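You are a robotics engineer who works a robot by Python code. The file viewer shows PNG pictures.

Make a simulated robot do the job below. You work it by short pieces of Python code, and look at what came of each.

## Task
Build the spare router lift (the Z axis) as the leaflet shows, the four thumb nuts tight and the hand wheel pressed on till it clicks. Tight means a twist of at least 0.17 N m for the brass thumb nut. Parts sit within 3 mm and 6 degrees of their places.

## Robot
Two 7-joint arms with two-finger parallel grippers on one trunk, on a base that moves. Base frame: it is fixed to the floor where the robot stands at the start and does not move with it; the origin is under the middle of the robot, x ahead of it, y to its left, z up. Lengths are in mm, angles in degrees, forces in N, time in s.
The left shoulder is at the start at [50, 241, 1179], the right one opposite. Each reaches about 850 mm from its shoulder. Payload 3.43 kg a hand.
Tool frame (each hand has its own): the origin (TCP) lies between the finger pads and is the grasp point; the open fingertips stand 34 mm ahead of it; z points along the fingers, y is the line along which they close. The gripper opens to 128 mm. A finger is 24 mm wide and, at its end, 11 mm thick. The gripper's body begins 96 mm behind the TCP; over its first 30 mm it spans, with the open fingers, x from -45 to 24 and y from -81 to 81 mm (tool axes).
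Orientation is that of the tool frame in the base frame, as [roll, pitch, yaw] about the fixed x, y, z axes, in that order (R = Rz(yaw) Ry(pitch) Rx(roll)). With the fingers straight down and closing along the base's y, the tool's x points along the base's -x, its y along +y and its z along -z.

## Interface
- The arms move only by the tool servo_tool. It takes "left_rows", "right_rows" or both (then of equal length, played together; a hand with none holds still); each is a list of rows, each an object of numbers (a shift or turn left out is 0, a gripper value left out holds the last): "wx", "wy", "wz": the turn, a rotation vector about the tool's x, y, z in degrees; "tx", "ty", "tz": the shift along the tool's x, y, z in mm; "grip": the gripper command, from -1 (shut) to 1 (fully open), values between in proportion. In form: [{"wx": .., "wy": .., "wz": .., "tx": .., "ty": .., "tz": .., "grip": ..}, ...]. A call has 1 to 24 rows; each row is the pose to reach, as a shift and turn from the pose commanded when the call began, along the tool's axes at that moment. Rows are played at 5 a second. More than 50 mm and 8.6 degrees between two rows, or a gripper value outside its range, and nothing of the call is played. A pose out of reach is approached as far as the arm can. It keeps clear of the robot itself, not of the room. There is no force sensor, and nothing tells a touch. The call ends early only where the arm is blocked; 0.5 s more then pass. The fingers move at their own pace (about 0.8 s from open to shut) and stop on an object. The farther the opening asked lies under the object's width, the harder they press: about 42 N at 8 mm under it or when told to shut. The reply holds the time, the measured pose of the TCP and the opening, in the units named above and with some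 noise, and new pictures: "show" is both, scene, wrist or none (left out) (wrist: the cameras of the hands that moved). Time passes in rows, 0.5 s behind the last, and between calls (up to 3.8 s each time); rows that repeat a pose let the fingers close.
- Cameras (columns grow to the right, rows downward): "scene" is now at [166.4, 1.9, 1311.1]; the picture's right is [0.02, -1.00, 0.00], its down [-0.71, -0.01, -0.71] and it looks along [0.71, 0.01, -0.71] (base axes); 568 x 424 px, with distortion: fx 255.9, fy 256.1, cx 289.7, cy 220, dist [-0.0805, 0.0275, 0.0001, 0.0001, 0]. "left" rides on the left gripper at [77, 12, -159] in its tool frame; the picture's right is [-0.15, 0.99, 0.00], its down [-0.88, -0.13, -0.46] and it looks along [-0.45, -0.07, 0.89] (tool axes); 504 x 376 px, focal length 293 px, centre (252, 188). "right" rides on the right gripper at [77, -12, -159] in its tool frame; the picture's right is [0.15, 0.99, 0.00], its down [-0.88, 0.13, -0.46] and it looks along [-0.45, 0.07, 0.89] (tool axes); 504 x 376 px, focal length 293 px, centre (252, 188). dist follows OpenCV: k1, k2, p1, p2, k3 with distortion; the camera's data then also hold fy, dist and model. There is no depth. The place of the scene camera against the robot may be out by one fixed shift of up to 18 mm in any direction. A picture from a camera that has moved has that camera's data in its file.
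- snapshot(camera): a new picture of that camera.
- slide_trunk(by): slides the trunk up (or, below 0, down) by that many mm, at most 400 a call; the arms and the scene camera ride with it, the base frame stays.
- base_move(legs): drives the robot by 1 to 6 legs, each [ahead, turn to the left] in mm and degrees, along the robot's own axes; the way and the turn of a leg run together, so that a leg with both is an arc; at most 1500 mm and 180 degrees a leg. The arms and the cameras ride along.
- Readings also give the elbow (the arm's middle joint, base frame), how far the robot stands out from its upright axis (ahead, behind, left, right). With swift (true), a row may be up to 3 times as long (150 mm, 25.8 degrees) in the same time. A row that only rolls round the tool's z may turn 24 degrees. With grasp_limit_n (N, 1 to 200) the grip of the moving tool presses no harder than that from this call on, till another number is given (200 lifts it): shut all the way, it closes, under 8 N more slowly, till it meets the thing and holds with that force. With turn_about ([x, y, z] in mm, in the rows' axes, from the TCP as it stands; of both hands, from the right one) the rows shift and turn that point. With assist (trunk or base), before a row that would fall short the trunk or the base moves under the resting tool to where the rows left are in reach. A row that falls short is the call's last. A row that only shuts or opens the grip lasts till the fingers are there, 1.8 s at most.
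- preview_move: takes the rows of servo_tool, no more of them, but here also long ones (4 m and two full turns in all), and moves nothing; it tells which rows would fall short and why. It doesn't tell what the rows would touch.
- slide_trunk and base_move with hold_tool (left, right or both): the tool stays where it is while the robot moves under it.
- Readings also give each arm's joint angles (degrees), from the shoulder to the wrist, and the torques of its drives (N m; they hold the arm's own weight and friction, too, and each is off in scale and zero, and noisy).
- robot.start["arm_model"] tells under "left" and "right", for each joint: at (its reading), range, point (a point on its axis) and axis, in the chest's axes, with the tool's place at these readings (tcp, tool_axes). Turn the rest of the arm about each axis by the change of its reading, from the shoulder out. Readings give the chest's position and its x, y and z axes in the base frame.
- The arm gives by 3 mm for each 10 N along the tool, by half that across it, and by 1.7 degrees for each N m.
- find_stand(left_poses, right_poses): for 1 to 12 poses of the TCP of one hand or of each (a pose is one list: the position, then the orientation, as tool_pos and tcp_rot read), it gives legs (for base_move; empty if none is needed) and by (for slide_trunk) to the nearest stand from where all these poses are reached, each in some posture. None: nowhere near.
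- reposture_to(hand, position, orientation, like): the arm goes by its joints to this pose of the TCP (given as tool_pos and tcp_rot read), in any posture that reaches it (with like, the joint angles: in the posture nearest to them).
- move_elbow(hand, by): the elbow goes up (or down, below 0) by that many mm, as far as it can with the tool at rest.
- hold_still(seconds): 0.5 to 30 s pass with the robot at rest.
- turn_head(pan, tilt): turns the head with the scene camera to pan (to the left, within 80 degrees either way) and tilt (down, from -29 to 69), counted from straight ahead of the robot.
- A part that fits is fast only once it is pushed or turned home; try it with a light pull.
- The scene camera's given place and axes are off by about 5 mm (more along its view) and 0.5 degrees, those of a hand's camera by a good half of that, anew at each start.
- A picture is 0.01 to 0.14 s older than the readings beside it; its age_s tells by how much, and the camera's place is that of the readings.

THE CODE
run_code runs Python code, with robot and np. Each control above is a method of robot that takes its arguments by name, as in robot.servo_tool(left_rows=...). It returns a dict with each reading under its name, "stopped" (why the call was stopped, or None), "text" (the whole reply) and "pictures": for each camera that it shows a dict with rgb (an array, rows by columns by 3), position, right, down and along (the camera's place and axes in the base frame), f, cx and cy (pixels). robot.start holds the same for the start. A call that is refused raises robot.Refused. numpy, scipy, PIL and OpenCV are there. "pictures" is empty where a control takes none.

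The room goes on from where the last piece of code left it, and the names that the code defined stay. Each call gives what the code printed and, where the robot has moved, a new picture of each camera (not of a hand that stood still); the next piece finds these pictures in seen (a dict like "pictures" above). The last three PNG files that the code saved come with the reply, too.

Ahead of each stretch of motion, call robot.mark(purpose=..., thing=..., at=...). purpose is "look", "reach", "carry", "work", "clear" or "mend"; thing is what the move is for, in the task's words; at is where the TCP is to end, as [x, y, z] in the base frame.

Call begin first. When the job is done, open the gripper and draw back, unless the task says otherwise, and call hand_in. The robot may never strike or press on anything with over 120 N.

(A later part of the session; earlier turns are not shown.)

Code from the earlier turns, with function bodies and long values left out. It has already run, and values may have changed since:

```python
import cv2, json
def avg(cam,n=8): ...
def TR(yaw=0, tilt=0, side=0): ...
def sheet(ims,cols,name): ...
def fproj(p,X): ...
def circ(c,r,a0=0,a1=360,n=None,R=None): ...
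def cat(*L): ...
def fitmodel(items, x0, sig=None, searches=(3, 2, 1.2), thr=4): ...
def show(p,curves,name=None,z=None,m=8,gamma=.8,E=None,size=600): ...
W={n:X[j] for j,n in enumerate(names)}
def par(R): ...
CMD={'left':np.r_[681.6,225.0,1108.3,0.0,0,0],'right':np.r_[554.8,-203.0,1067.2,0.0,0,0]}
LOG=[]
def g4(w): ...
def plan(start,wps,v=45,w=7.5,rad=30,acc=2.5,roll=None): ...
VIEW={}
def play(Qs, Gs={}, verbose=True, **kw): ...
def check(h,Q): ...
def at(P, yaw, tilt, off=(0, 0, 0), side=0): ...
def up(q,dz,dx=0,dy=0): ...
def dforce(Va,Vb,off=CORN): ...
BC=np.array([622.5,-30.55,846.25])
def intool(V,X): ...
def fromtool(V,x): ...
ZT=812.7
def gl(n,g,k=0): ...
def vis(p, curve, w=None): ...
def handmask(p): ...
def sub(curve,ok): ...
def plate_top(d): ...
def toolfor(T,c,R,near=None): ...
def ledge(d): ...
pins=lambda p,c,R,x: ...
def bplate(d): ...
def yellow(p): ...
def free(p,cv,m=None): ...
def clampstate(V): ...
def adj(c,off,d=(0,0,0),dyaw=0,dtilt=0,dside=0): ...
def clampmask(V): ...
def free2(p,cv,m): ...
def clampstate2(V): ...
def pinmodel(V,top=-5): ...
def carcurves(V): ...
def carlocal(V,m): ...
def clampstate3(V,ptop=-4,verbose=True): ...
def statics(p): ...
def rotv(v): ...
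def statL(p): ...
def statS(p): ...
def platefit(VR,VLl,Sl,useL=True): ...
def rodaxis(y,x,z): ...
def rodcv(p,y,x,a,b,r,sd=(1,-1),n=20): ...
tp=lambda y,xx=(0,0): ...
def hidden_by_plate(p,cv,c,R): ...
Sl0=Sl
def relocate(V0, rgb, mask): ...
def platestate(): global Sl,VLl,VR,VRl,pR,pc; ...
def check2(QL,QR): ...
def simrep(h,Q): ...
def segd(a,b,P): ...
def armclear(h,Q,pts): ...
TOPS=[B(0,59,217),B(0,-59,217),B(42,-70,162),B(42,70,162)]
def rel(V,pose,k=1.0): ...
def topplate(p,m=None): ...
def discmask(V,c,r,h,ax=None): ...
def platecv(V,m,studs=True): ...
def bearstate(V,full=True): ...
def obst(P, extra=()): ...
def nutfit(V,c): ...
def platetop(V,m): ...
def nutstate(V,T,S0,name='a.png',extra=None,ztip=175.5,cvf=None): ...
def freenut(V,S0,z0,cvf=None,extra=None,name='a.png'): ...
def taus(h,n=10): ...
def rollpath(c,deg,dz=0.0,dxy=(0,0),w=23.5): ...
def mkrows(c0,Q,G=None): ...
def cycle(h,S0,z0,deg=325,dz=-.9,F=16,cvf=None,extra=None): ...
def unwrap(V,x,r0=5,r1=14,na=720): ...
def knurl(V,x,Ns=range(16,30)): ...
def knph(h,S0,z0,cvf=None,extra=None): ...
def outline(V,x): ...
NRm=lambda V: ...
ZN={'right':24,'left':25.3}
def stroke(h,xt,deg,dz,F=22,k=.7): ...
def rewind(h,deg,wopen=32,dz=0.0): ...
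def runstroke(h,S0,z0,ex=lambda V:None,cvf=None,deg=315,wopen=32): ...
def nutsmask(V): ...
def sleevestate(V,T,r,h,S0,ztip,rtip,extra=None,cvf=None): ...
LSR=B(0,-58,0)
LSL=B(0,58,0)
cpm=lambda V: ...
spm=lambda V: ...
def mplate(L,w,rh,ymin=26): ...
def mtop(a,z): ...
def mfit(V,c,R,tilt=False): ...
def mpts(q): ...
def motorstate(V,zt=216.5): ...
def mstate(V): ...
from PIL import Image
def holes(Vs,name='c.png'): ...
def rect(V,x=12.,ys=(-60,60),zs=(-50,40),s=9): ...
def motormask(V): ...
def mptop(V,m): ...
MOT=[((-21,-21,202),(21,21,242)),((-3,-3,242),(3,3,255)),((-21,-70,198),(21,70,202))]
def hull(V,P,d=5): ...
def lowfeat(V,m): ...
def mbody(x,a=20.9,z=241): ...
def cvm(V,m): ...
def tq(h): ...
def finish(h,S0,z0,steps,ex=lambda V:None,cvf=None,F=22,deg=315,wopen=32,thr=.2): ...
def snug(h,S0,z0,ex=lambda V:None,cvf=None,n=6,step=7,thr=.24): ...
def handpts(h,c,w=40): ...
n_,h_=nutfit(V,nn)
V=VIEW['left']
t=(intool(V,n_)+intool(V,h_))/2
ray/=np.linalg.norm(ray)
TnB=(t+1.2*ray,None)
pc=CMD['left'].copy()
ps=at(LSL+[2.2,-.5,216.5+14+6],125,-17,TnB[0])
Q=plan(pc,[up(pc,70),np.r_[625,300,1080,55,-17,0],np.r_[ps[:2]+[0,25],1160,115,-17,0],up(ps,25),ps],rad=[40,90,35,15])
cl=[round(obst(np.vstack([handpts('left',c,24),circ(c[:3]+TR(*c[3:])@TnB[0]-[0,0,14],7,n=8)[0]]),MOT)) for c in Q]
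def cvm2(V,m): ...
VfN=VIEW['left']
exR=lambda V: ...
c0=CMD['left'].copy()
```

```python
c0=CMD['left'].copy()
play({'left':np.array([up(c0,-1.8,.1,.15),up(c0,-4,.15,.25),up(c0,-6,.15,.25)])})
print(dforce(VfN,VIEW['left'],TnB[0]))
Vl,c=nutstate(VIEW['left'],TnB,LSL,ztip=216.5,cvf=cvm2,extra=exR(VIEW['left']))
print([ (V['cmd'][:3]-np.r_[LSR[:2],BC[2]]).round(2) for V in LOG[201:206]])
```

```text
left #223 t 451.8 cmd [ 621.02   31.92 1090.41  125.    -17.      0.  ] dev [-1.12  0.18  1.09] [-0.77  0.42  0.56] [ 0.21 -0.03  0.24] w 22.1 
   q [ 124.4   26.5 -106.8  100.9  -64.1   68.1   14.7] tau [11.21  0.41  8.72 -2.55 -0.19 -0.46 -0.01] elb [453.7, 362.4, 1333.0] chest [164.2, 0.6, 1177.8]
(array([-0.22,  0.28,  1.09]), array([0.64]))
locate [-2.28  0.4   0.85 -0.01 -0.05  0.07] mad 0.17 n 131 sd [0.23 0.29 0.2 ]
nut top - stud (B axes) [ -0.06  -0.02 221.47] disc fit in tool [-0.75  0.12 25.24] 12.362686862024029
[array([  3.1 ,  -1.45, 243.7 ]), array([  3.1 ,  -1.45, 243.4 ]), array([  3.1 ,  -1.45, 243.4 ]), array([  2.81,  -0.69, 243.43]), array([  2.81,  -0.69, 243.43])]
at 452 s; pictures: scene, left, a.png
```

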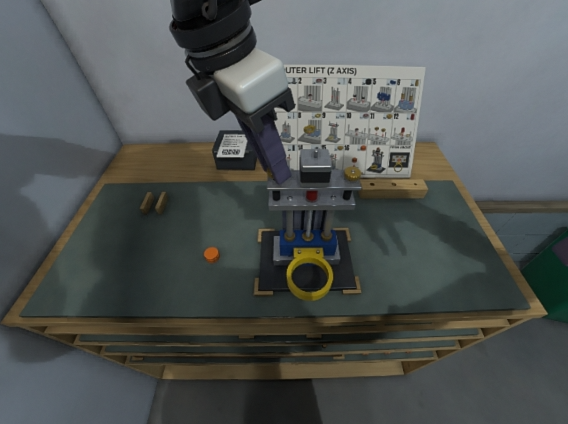

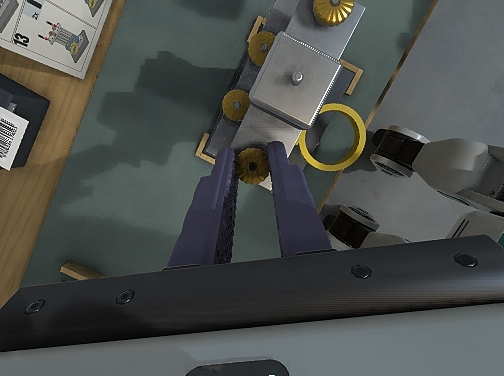

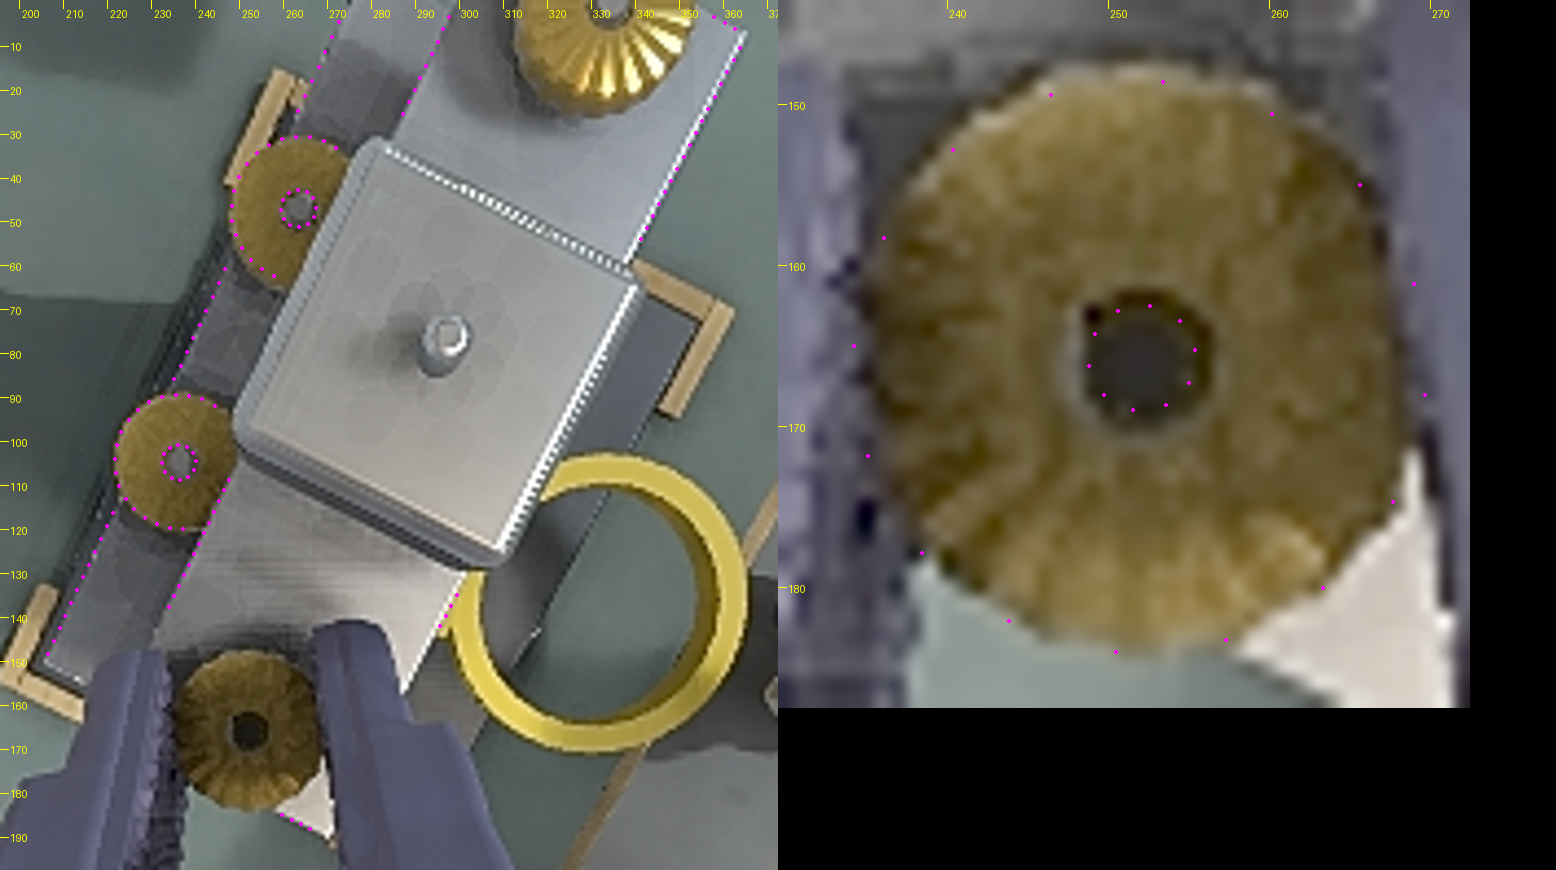

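```python
c0=CMD['left'].copy()
ct=np.r_[LSL[:2]+[2.3,-.6],BC[2]+245.2,268,0,0]
X0=c0[:3]+TR(*c0[3:])@np.array([0,0,25.]);X1=ct[:3]+[0,0,-25]
rows=[c0]
for f,dy in ((.2,1),(.55,5),(.85,11),(1,19)):
    rows.append(at(X0+(X1-X0)*f,125+dy,-17*(1-f),(0,0,25)))
Q=np.vstack([np.array(rows),rollpath(rows[-1],268-144)])
simrep('left',Q);print(Q[-1],[round(obst(handpts('left',c,32),MOT)) for c in Q])
assert check('left',Q)
robot.mark(purpose='work',thing='brass thumb nut on the left long stud',at=list(up(ct,-5)[:3].round(1)))
play({'left':Q},{'left':gl(len(Q),g4(32),0)},grasp_limit_n=200)
Vl,x,ph=knph('left',LSL,221.5,cvm2,exR(VIEW['left']));xt=intool(Vl,x);print(xt)
simrep('left',rollpath(CMD['left'],-315))
```

```text
left q end [ 140.    2. -133.   82.  -31.   72.  137.] qmin [ 124.    2. -133.   82.  -64.   68.   14.] qmax [ 140.   26. -107.  100.  -31.   84.  137.] err 0.0 elbow end [ 426.  239. 1405.] max|y| 360.0
[ 623.89   26.84 1091.45  268.      0.      0.  ] [6, 7, 8, 8, 8, 7, 8, 7, 7, 9, 9, 9]
left #224 t 455.0 cmd [ 623.89   26.84 1091.45  268.      0.      0.  ] dev [-1.89  0.76  0.45] [-2.31  0.41  0.95] [-0.03  0.02  0.19] w 32.1 
   q [ 137.8    4.6 -129.8   83.2  -35.5   72.8  139.9] tau [11.28  2.99  5.85 -4.06 -0.08  0.14 -0.12] elb [433.0, 249.3, 1398.7] chest [164.2, 0.6, 1178.2]
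   z 223.44 phase 5.3 tau7 -0.12 lag -0.03 w 32.1
[ 0.88  0.83 23.23]
left q end [ 109.   14.  -88.   82.  -73.   98. -157.] qmin [ 109.    5. -128.   82.  -73.   74. -157.] qmax [136.  14. -88.  82. -38.  98. 130.] err 0.0 elbow end [ 503.  298. 1277.] max|y| 298.0
at 455 s; pictures: scene, left, c.png
```

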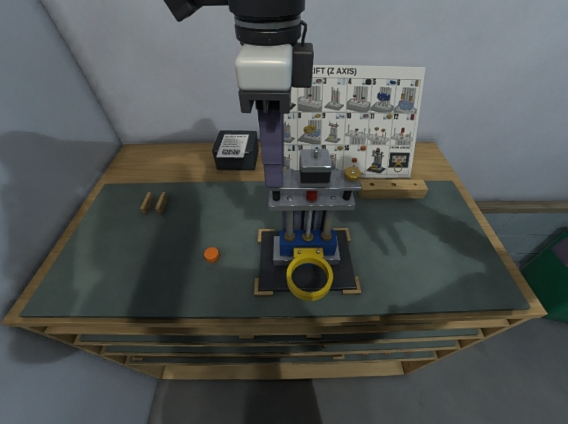

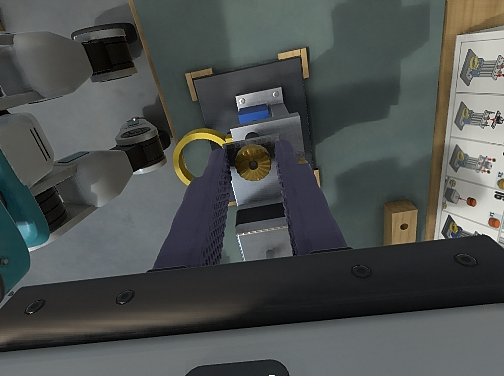

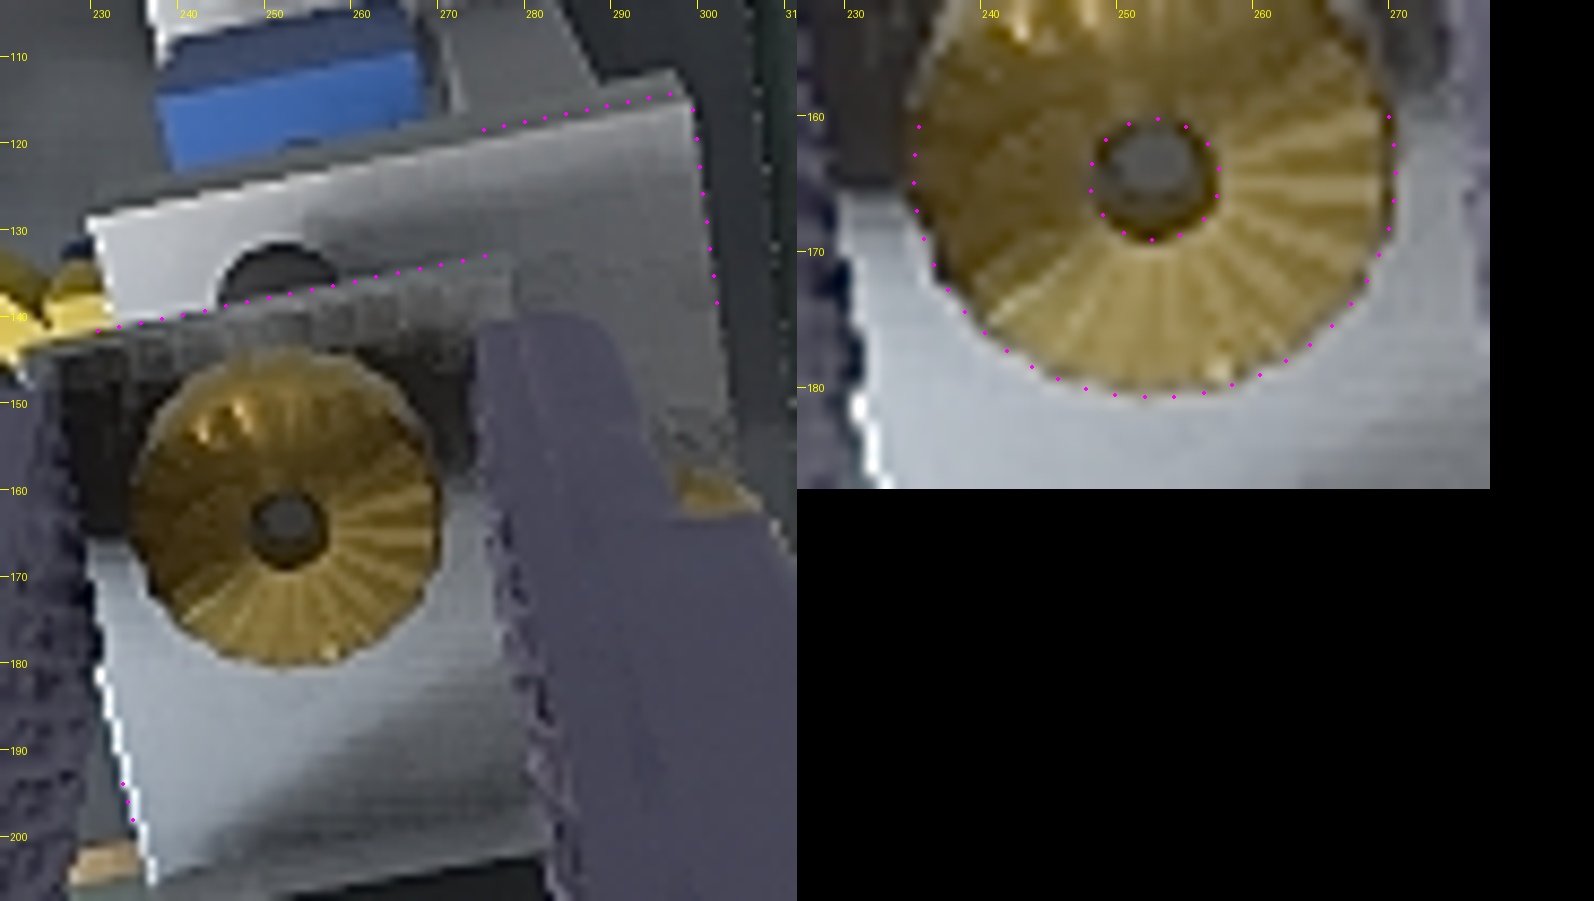

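```python
def nuttool(V,zt=25.):
    c=fromtool(V,np.array([0,.15,zt]));dv=V['position']-c;a0=np.degrees(np.arctan2(dv[1],dv[0]))
    ok=vis(V,cat(circ(c,11.9,a0+75,a0+285,n=30),circ(c,3.2,n=14)))
    f=lambda x:sub(cat(circ([x[0],x[1],c[2]],11.9,a0+75,a0+285,n=30),circ([x[0],x[1],c[2]],3.2,n=14)),ok)
    x,i=fitmodel([(V,f)],c[:2],[1.5,1.5],(3,1.5,.8));X=np.r_[x,c[2]]
    fq,im=knurl(V,X,(20,));ph=round(-np.degrees(np.angle(fq[20]))/20%18,1)
    xt=intool(V,X);print('   yaw',V['cmd'][3],'nut in tool',xt,'phase',ph,'tau7',V['tau'][6],'lag',round((par(V['R'])[0]-V['cmd'][3]+180)%360-180,2),'w',V['w'],'dev',V['P']-V['cmd'][:3],'q7',V['q'][6]);return xt
def crops(Vs,name='a.png',k=3): sheet([Image.fromarray(cv2.resize(V['rgb'][135:195,222:282].astype(np.uint8),None,fx=10,fy=10,interpolation=cv2.INTER_CUBIC)) for V in Vs],k,name)
xt=nuttool(VIEW['left'])
c=CMD['left'].copy();c[:3]+=.8*(TR(*c[3:])@np.array([xt[0],xt[1]-.15,0]))
R_=rollpath(c,-315,-.5);R_[:,2]-=np.minimum(1,np.arange(1,len(R_)+1)/2)*1.4
Q=np.vstack([c,c,R_])
play({'left':Q},{'left':gl(len(Q),-1,1)},grasp_limit_n=22)
nuttool(VIEW['left']);crops(LOG[-2:])
Vl,x,ph=knph('left',LSL,220.5,cvm2,exR(VIEW['left']))
```

```text
yaw 268.0 nut in tool [ 0.03  0.74 25.  ] phase 5.7 tau7 -0.12 lag -0.03 w 32.1 dev [-2.1   0.58  0.7 ] q7 139.9
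left #225 t 459.4 cmd [ 624.36   26.85 1089.55  -47.      0.      0.  ] dev [-1.76  2.05  1.85] [-1.58  0.64  1.67] [-0.22 -0.07  0.08] w 22.0 
   q [ 107.4   14.4  -86.5   82.8  -74.1   99.7 -156.9] tau [11.99  1.17  7.94 -1.26 -0.19  0.22 -0.08] elb [508.1, 297.7, 1271.9] chest [164.0, 0.5, 1178.1]
   yaw -47.0 nut in tool [ 0.24  0.05 25.  ] phase 5.5 tau7 -0.08 lag -0.22 w 22.0 dev [-1.67  1.35  1.76] q7 -156.9
   z 218.86 phase 5.5 tau7 -0.08 lag -0.22 w 22.0
at 459 s; pictures: scene, left, a.png, c.png
```

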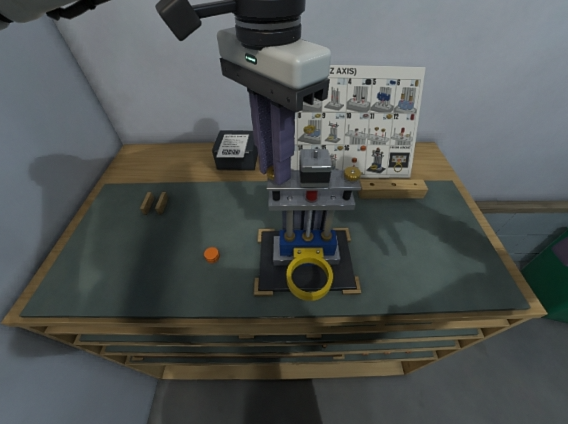

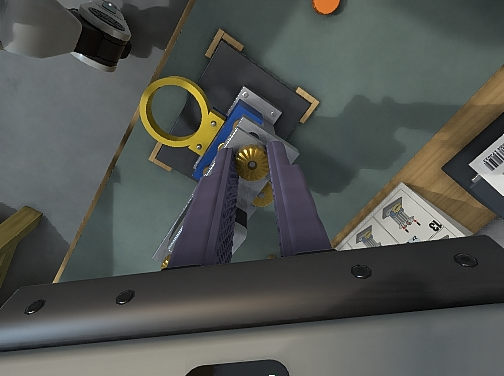

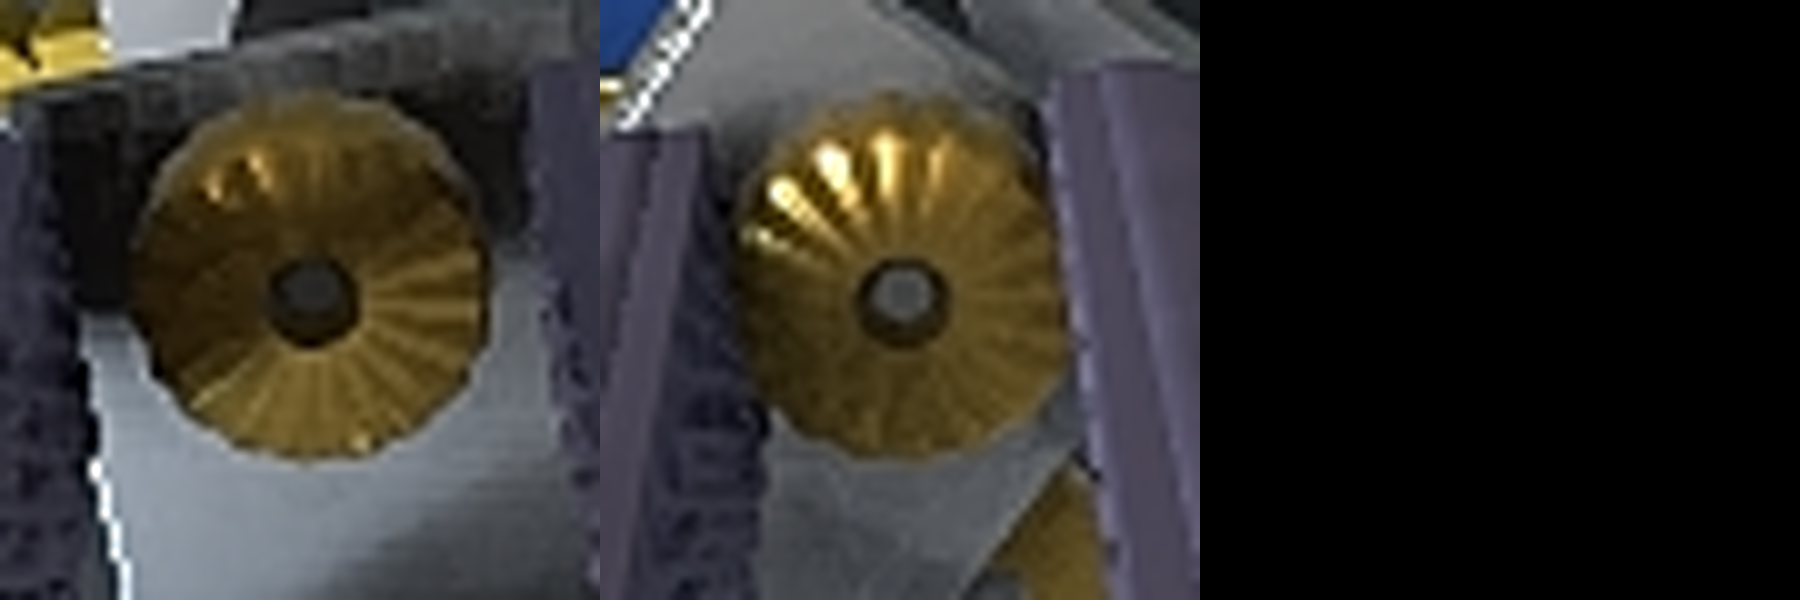

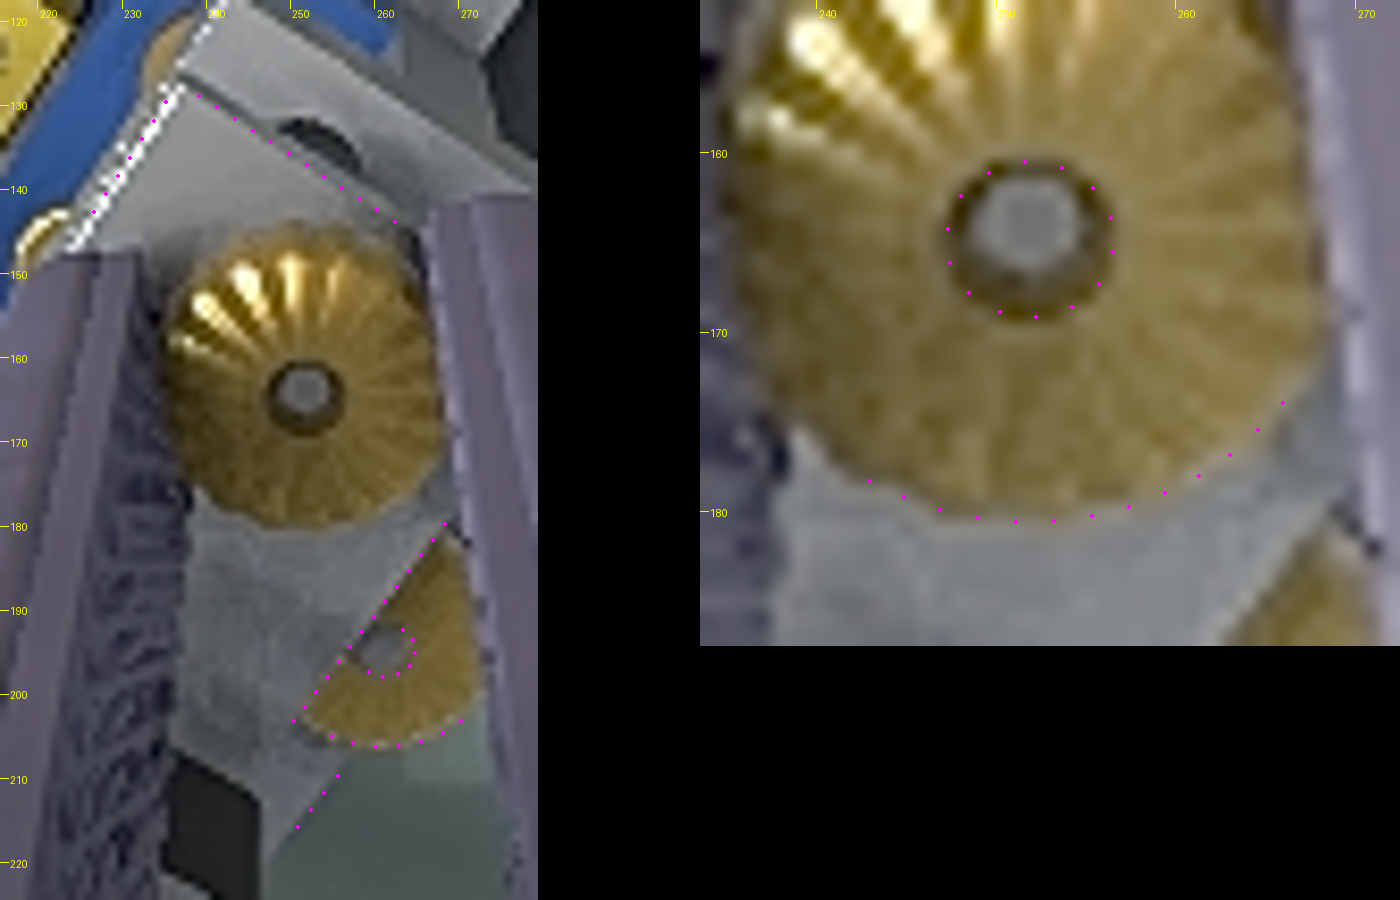

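```python
def run2(deg=315,dz0=0,steps=None,thr=.2):
    rewind('left',deg,32,dz0);xt=nuttool(VIEW['left']);xt[2]=ZN['left']
    for k,dg in enumerate(steps or [deg]):
        if k==0: stroke('left',xt,dg,-dg/360)
        else: play({'left':rollpath(CMD['left'],-dg,-dg/450)},verbose=False)
        nuttool(VIEW['left']);w0=VIEW['left']['w']
        if k==0: wref=w0
        if tq('left')>thr or abs(w0-wref)>.7: return True
    return False
for k in range(3):
    if run2(dz0=.9 if k==0 else 0): break
crops(LOG[-6:]);print(CMD['left'])
```

```text
yaw 268.0 nut in tool [-0.5 -0.3 25. ] phase 17.4 tau7 -0.03 lag 0.34 w 32.2 dev [-1.78  1.88  0.38] q7 140.5
   yaw -47.0 nut in tool [ 0.99  0.07 24.99] phase 10.0 tau7 -0.14 lag -0.03 w 22.0 dev [-0.23  1.77  1.31] q7 -156.5
   yaw 268.0 nut in tool [ 0.51  1.05 25.  ] phase 4.1 tau7 -0.12 lag 0.16 w 32.0 dev [-1.61  0.62  0.58] q7 141.9
   yaw -47.0 nut in tool [ 0.22  0.18 25.  ] phase 14.8 tau7 -0.13 lag -0.23 w 22.2 dev [-1.63  0.63 -0.75] q7 -156.8
   yaw 268.0 nut in tool [-0.69 -0.47 25.  ] phase 8.3 tau7 -0.12 lag 0.2 w 31.9 dev [-1.16  0.73  0.12] q7 141.8
   yaw -47.0 nut in tool [ 0.54  0.41 25.  ] phase 3.2 tau7 -0.09 lag 0.06 w 22.5 dev [-0.75  0.68 -0.37] q7 -156.3
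[ 624.22   26.38 1087.83  -47.      0.      0.  ]
at 485 s; pictures: scene, a.png
```

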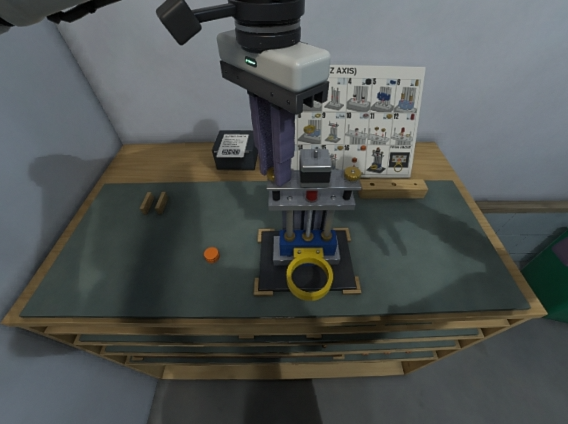

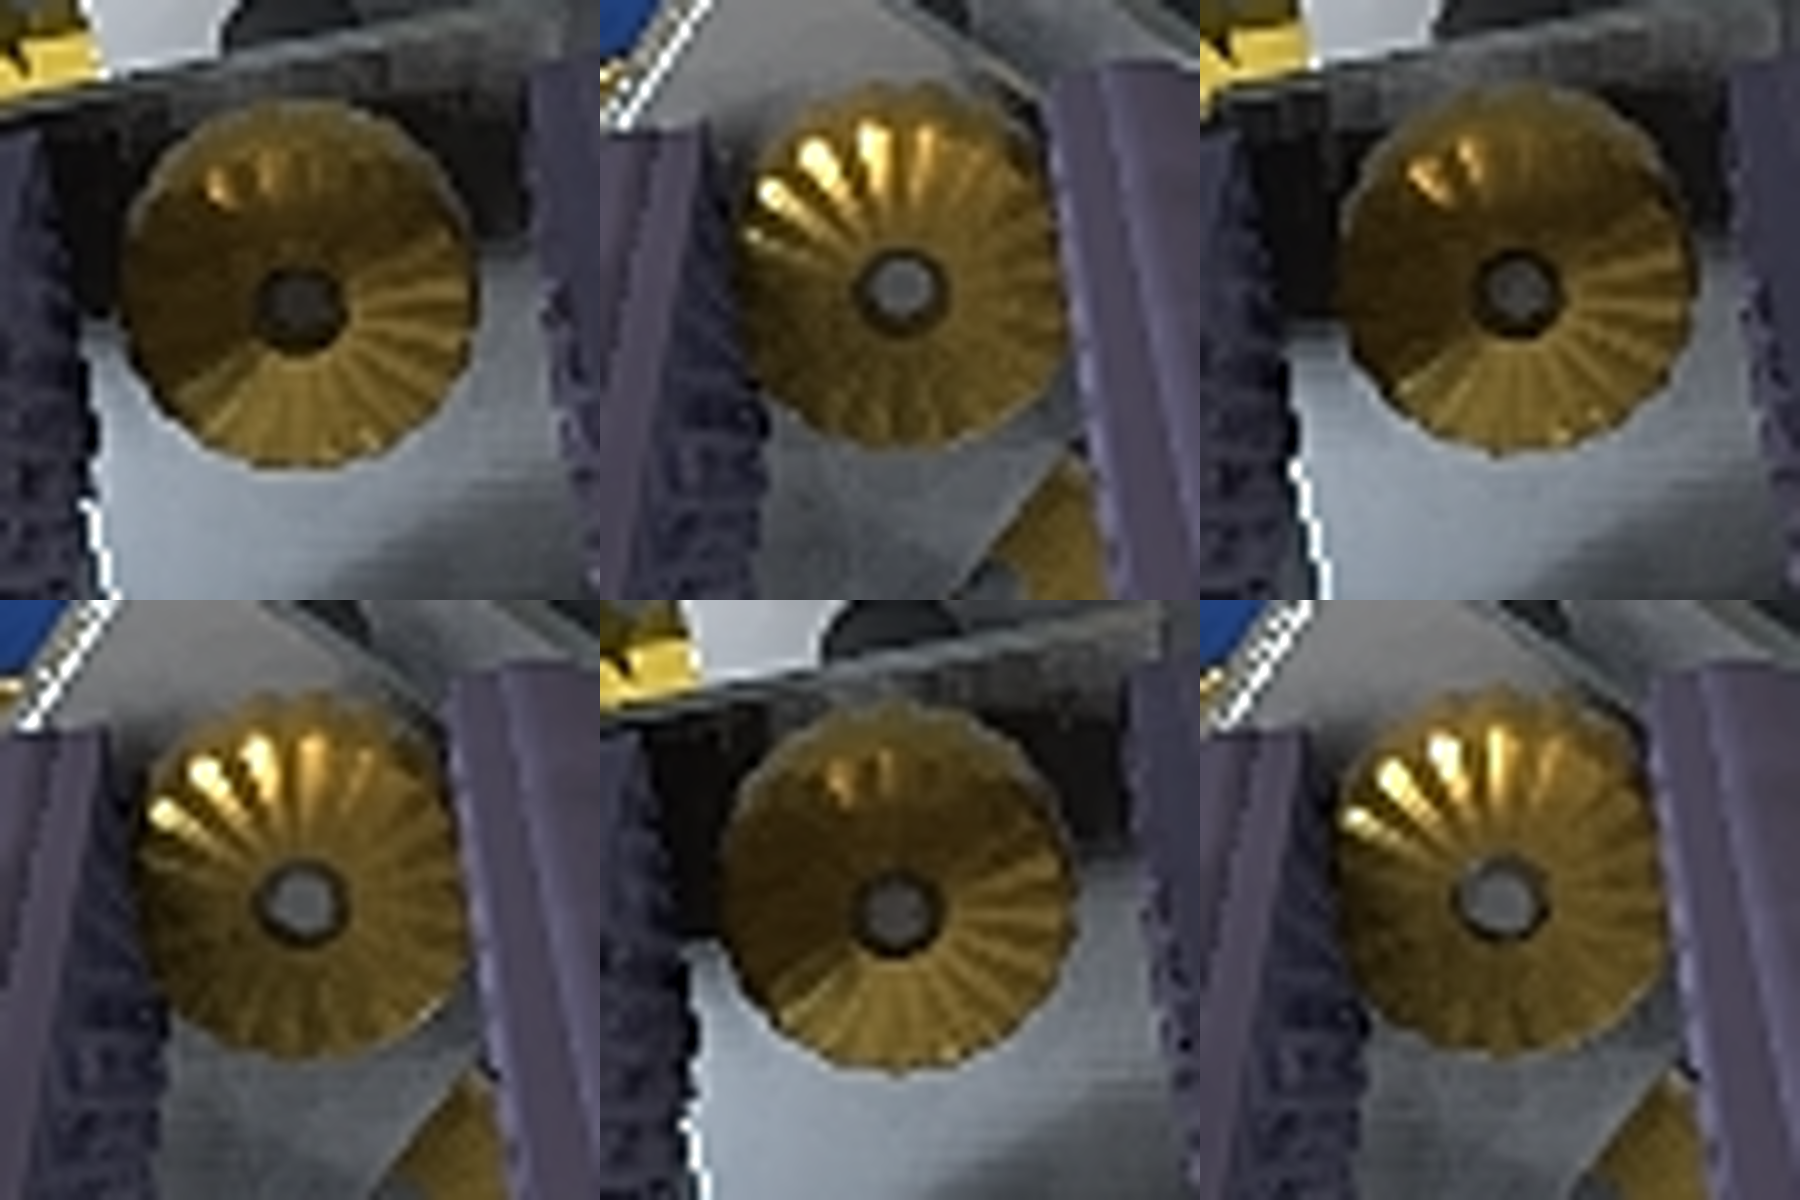

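```python
r=run2();print(r);crops(LOG[-2:]);print(CMD['left'])
Vl,x,ph=knph('left',LSL,217,cvm2,exR(VIEW['left']))
```

```text
yaw 268.0 nut in tool [ 0.3   0.12 25.  ] phase 13.8 tau7 -0.06 lag 0.37 w 32.1 dev [-1.92  1.12  0.81] q7 142.7
   yaw -47.0 nut in tool [ 0.61  0.47 25.  ] phase 2.3 tau7 -0.5 lag 0.22 w 22.5 dev [-1.21  0.57  0.6 ] q7 -156.2
True
[ 624.22   26.38 1086.95  -47.      0.      0.  ]
   z 215.51 phase 2.1 tau7 -0.5 lag 0.22 w 22.5
at 493 s; pictures: scene, a.png, c.png
```

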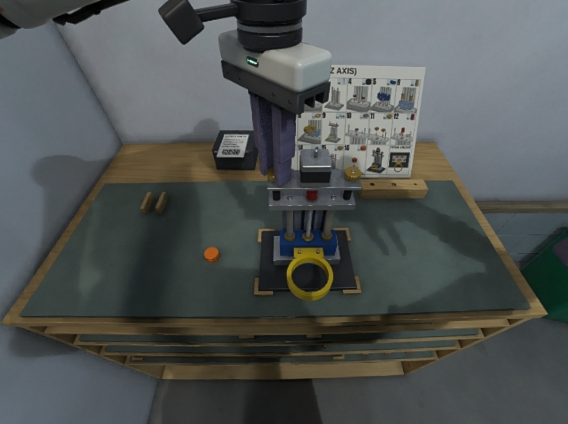

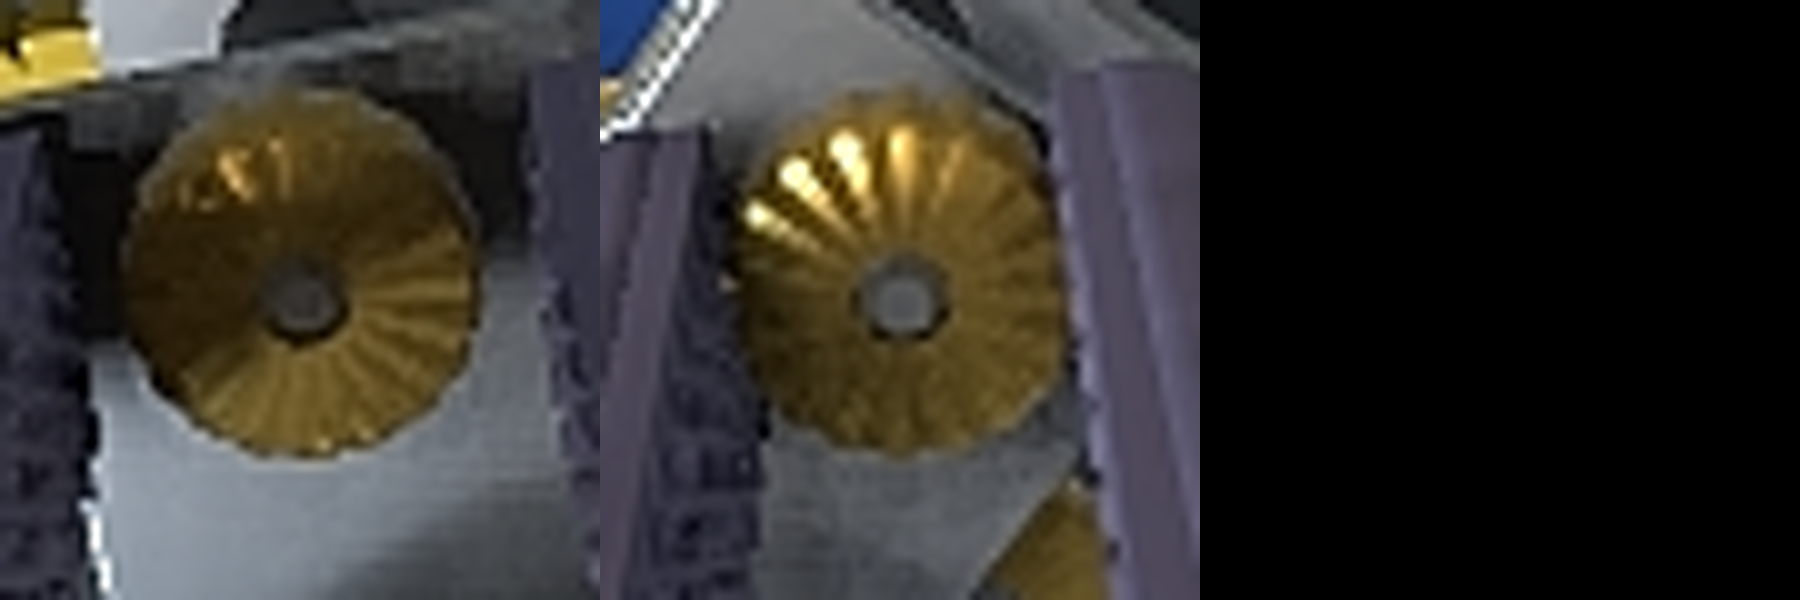

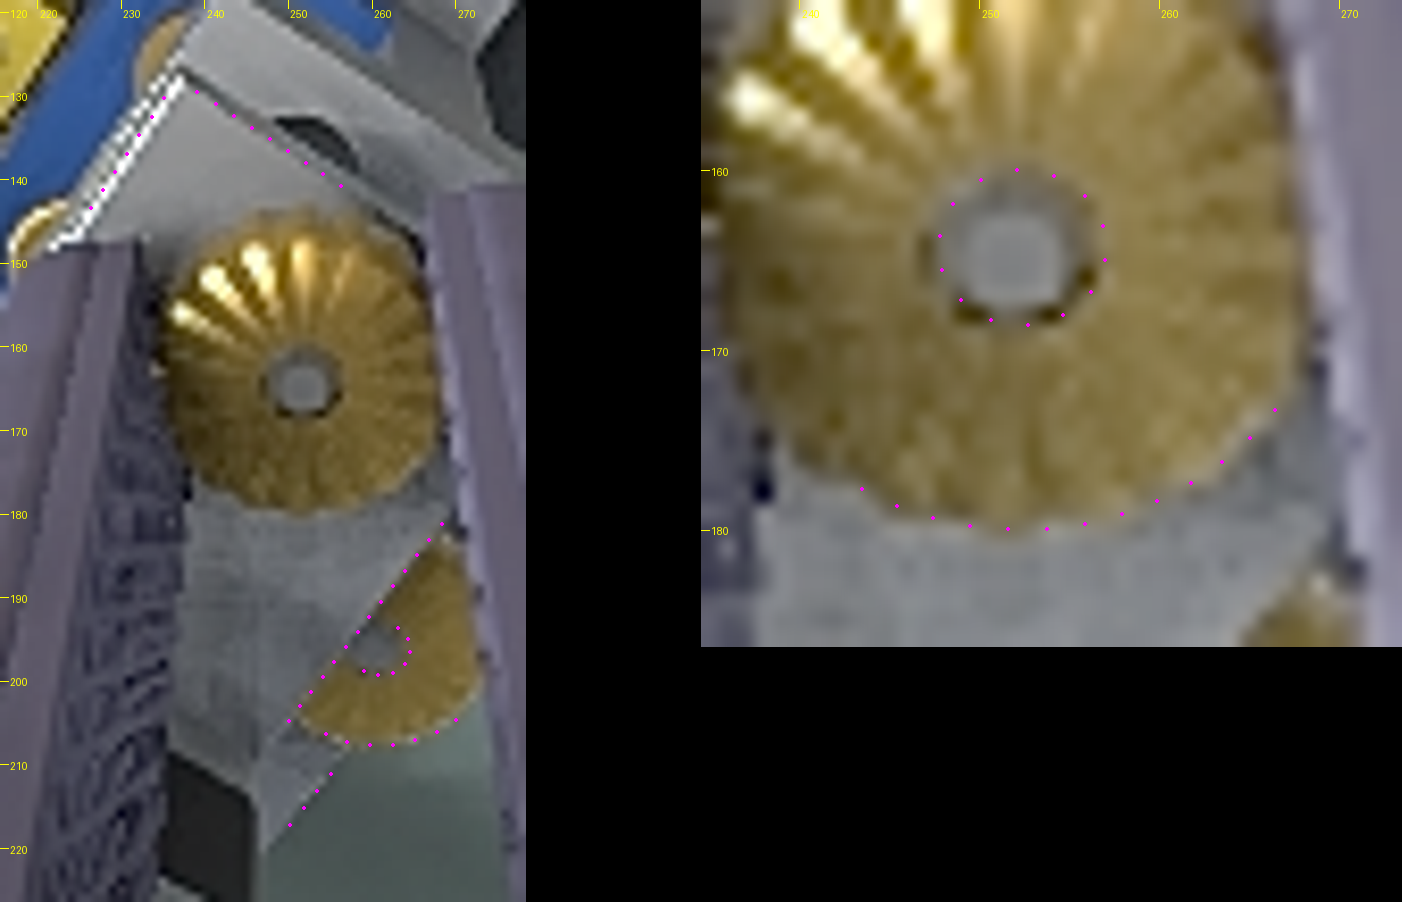

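```python
c=CMD['left'];play({'left':np.array([c+[0,0,0,-3.5,0,0],c+[0,0,0,-7,0,0]])},verbose=False)
nuttool(VIEW['left']);crops(LOG[-2:])
print(W['wheel'])
```

```text
yaw -54.0 nut in tool [ 0.85  0.17 25.  ] phase 0.3 tau7 -0.43 lag 0.67 w 22.9 dev [-1.09  1.1   0.5 ] q7 -162.6
[629.24 177.45 830.74]
at 494 s; pictures: scene, left, a.png
```

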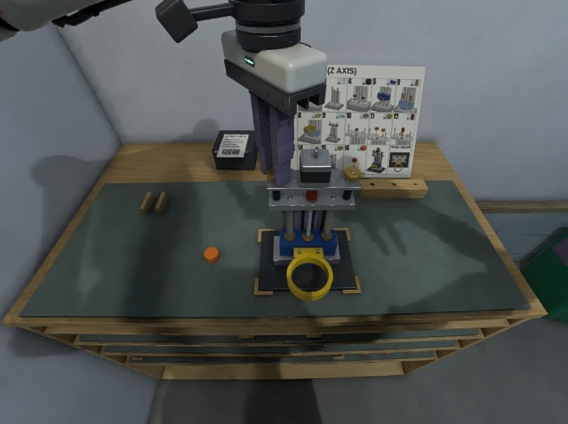

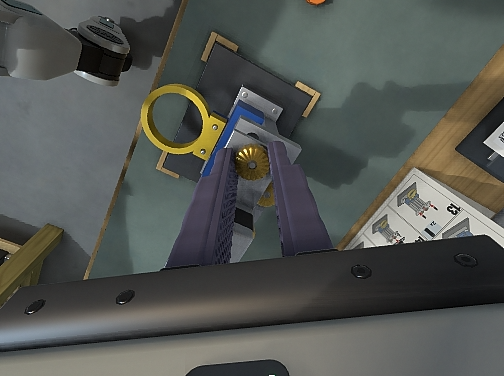

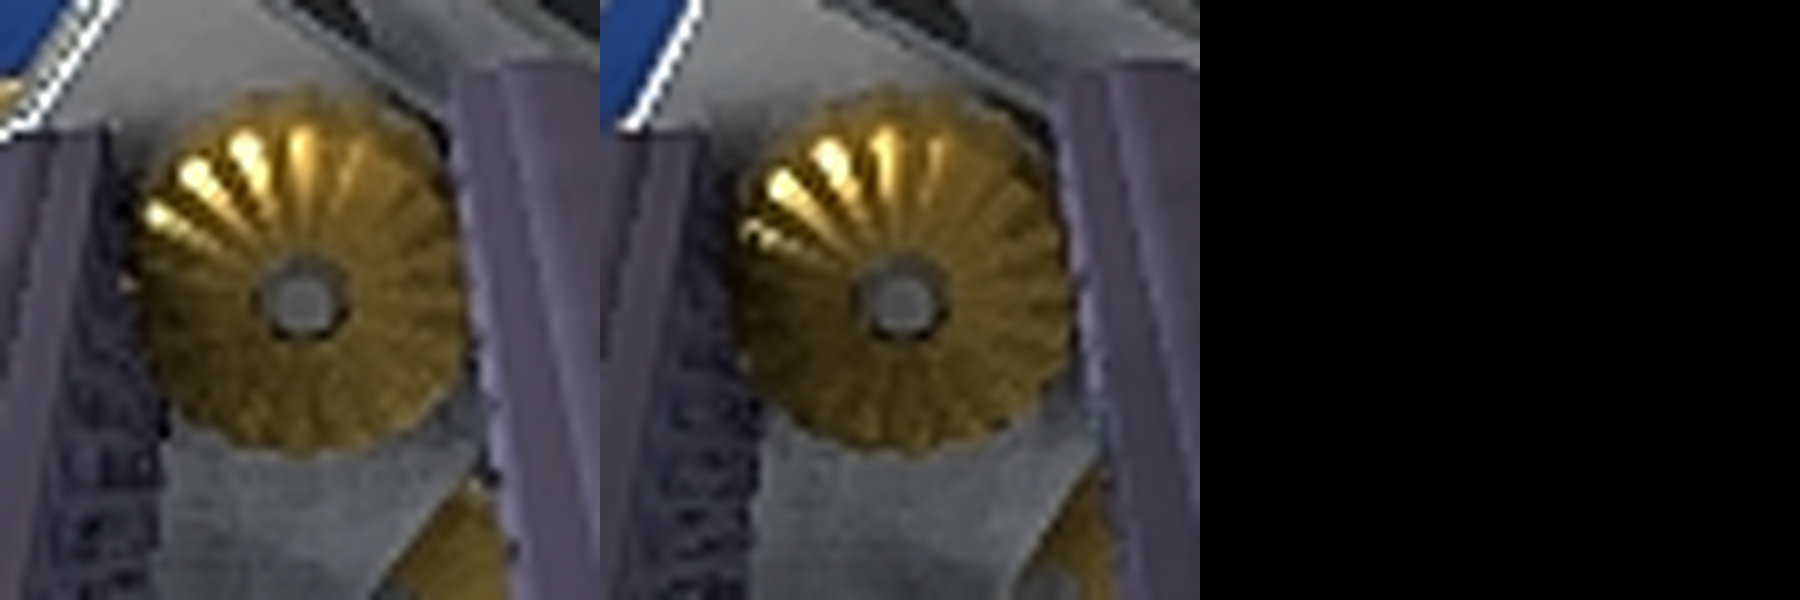

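```python
wh=W['wheel'].copy()
S=dict(Sl0);S['rgb']=avg('scene',16)['rgb']
ims=[show(S,[circ(wh,15.5,n=12),circ(np.r_[wh[:2],ZT],15.5,n=12)],size=600,m=8,gamma=.7)]
best=[]
for i,V in enumerate(LOG):
    d=(wh-V['position'])@V['along']
    if d>80:
        u=fproj(V,wh[None])[0]
        if 30<u[0]<470 and 30<u[1]<225 and not handmask(V)[int(u[1]),int(u[0])]:
            vd=(wh-V['position']);dist=np.linalg.norm(vd);best.append((dist,i,round(np.degrees(np.arccos(-vd[2]/dist)))))
print(sorted(best)[:10]);obl=sorted([b for b in best if b[2]>38]);print(obl[:6])
for b in sorted(best)[:2]+obl[:3]:
    ims.append(show(LOG[b[1]],[circ(wh,15.5,n=12),circ(np.r_[wh[:2],ZT],15.5,n=12)],size=600,m=8,gamma=.7))
sheet(ims,3,'a.png')
c0=CMD['left'].copy();c1=c0+[0,0,0,.7,0,0]
pw=np.r_[wh[0]+1,wh[1],ZT+6+34,30,0,0]
Q=plan(c1,[up(c1,34),np.r_[628,150,1110,-20,0,0],np.r_[pw[:2],1000,15,0,0],up(pw,36)],rad=[14,60,40])
Q=np.vstack([c1,c1,Q]);simrep('left',np.vstack([Q,pw]))
NUT4=MOT+[((-12,-70,202),(12,-46,217)),((-12,46,202),(12,70,217))]
print([round(obst(handpts('left',c,44),MOT)) for c in np.vstack([Q,pw])],[round(obst(handpts('left',c,44),NUT4)) for c in Q],len(Q));print(armclear('left',np.vstack([Q,pw]),TOPS))
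```

```text
[(np.float64(253.86731732322852), 88, 47), (np.float64(279.98631737999284), 86, 41), (np.float64(315.50509803263026), 66, 51), (np.float64(315.56048192439886), 65, 51), (np.float64(327.3992668231236), 64, 48), (np.float64(331.1020359882823), 63, 47), (np.float64(362.30872500847977), 14, 39), (np.float64(364.2542223307955), 13, 39), (np.float64(369.0121666119607), 12, 38), (np.float64(375.4904678973209), 11, 37)]
[(np.float64(253.86731732322852), 88, 47), (np.float64(279.98631737999284), 86, 41), (np.float64(315.50509803263026), 66, 51), (np.float64(315.56048192439886), 65, 51), (np.float64(327.3992668231236), 64, 48), (np.float64(331.1020359882823), 63, 47)]
left q end [  87.   39. -103.   98.  -94.   76.  -90.] qmin [  87.   14. -103.   80.  -94.   76. -163.] qmax [109.  40. -84. 100. -73. 103. -90.] err 0.0 elbow end [ 468.  420. 1162.] max|y| 426.0
[5, 5, 7, 12, 21, 28, 48, 62, 74, 84, 87, 85, 70, 55, 54, 55, 56, 56] [4, 4, 4, 12, 21, 22, 40, 58, 73, 82, 86, 79, 63, 53, 54, 55, 56] 17
[254. 254. 262. 283. 288. 293. 297. 298. 292. 280. 263. 247. 229. 203. 178. 165. 161. 151.]
at 494 s; pictures: a.png
```

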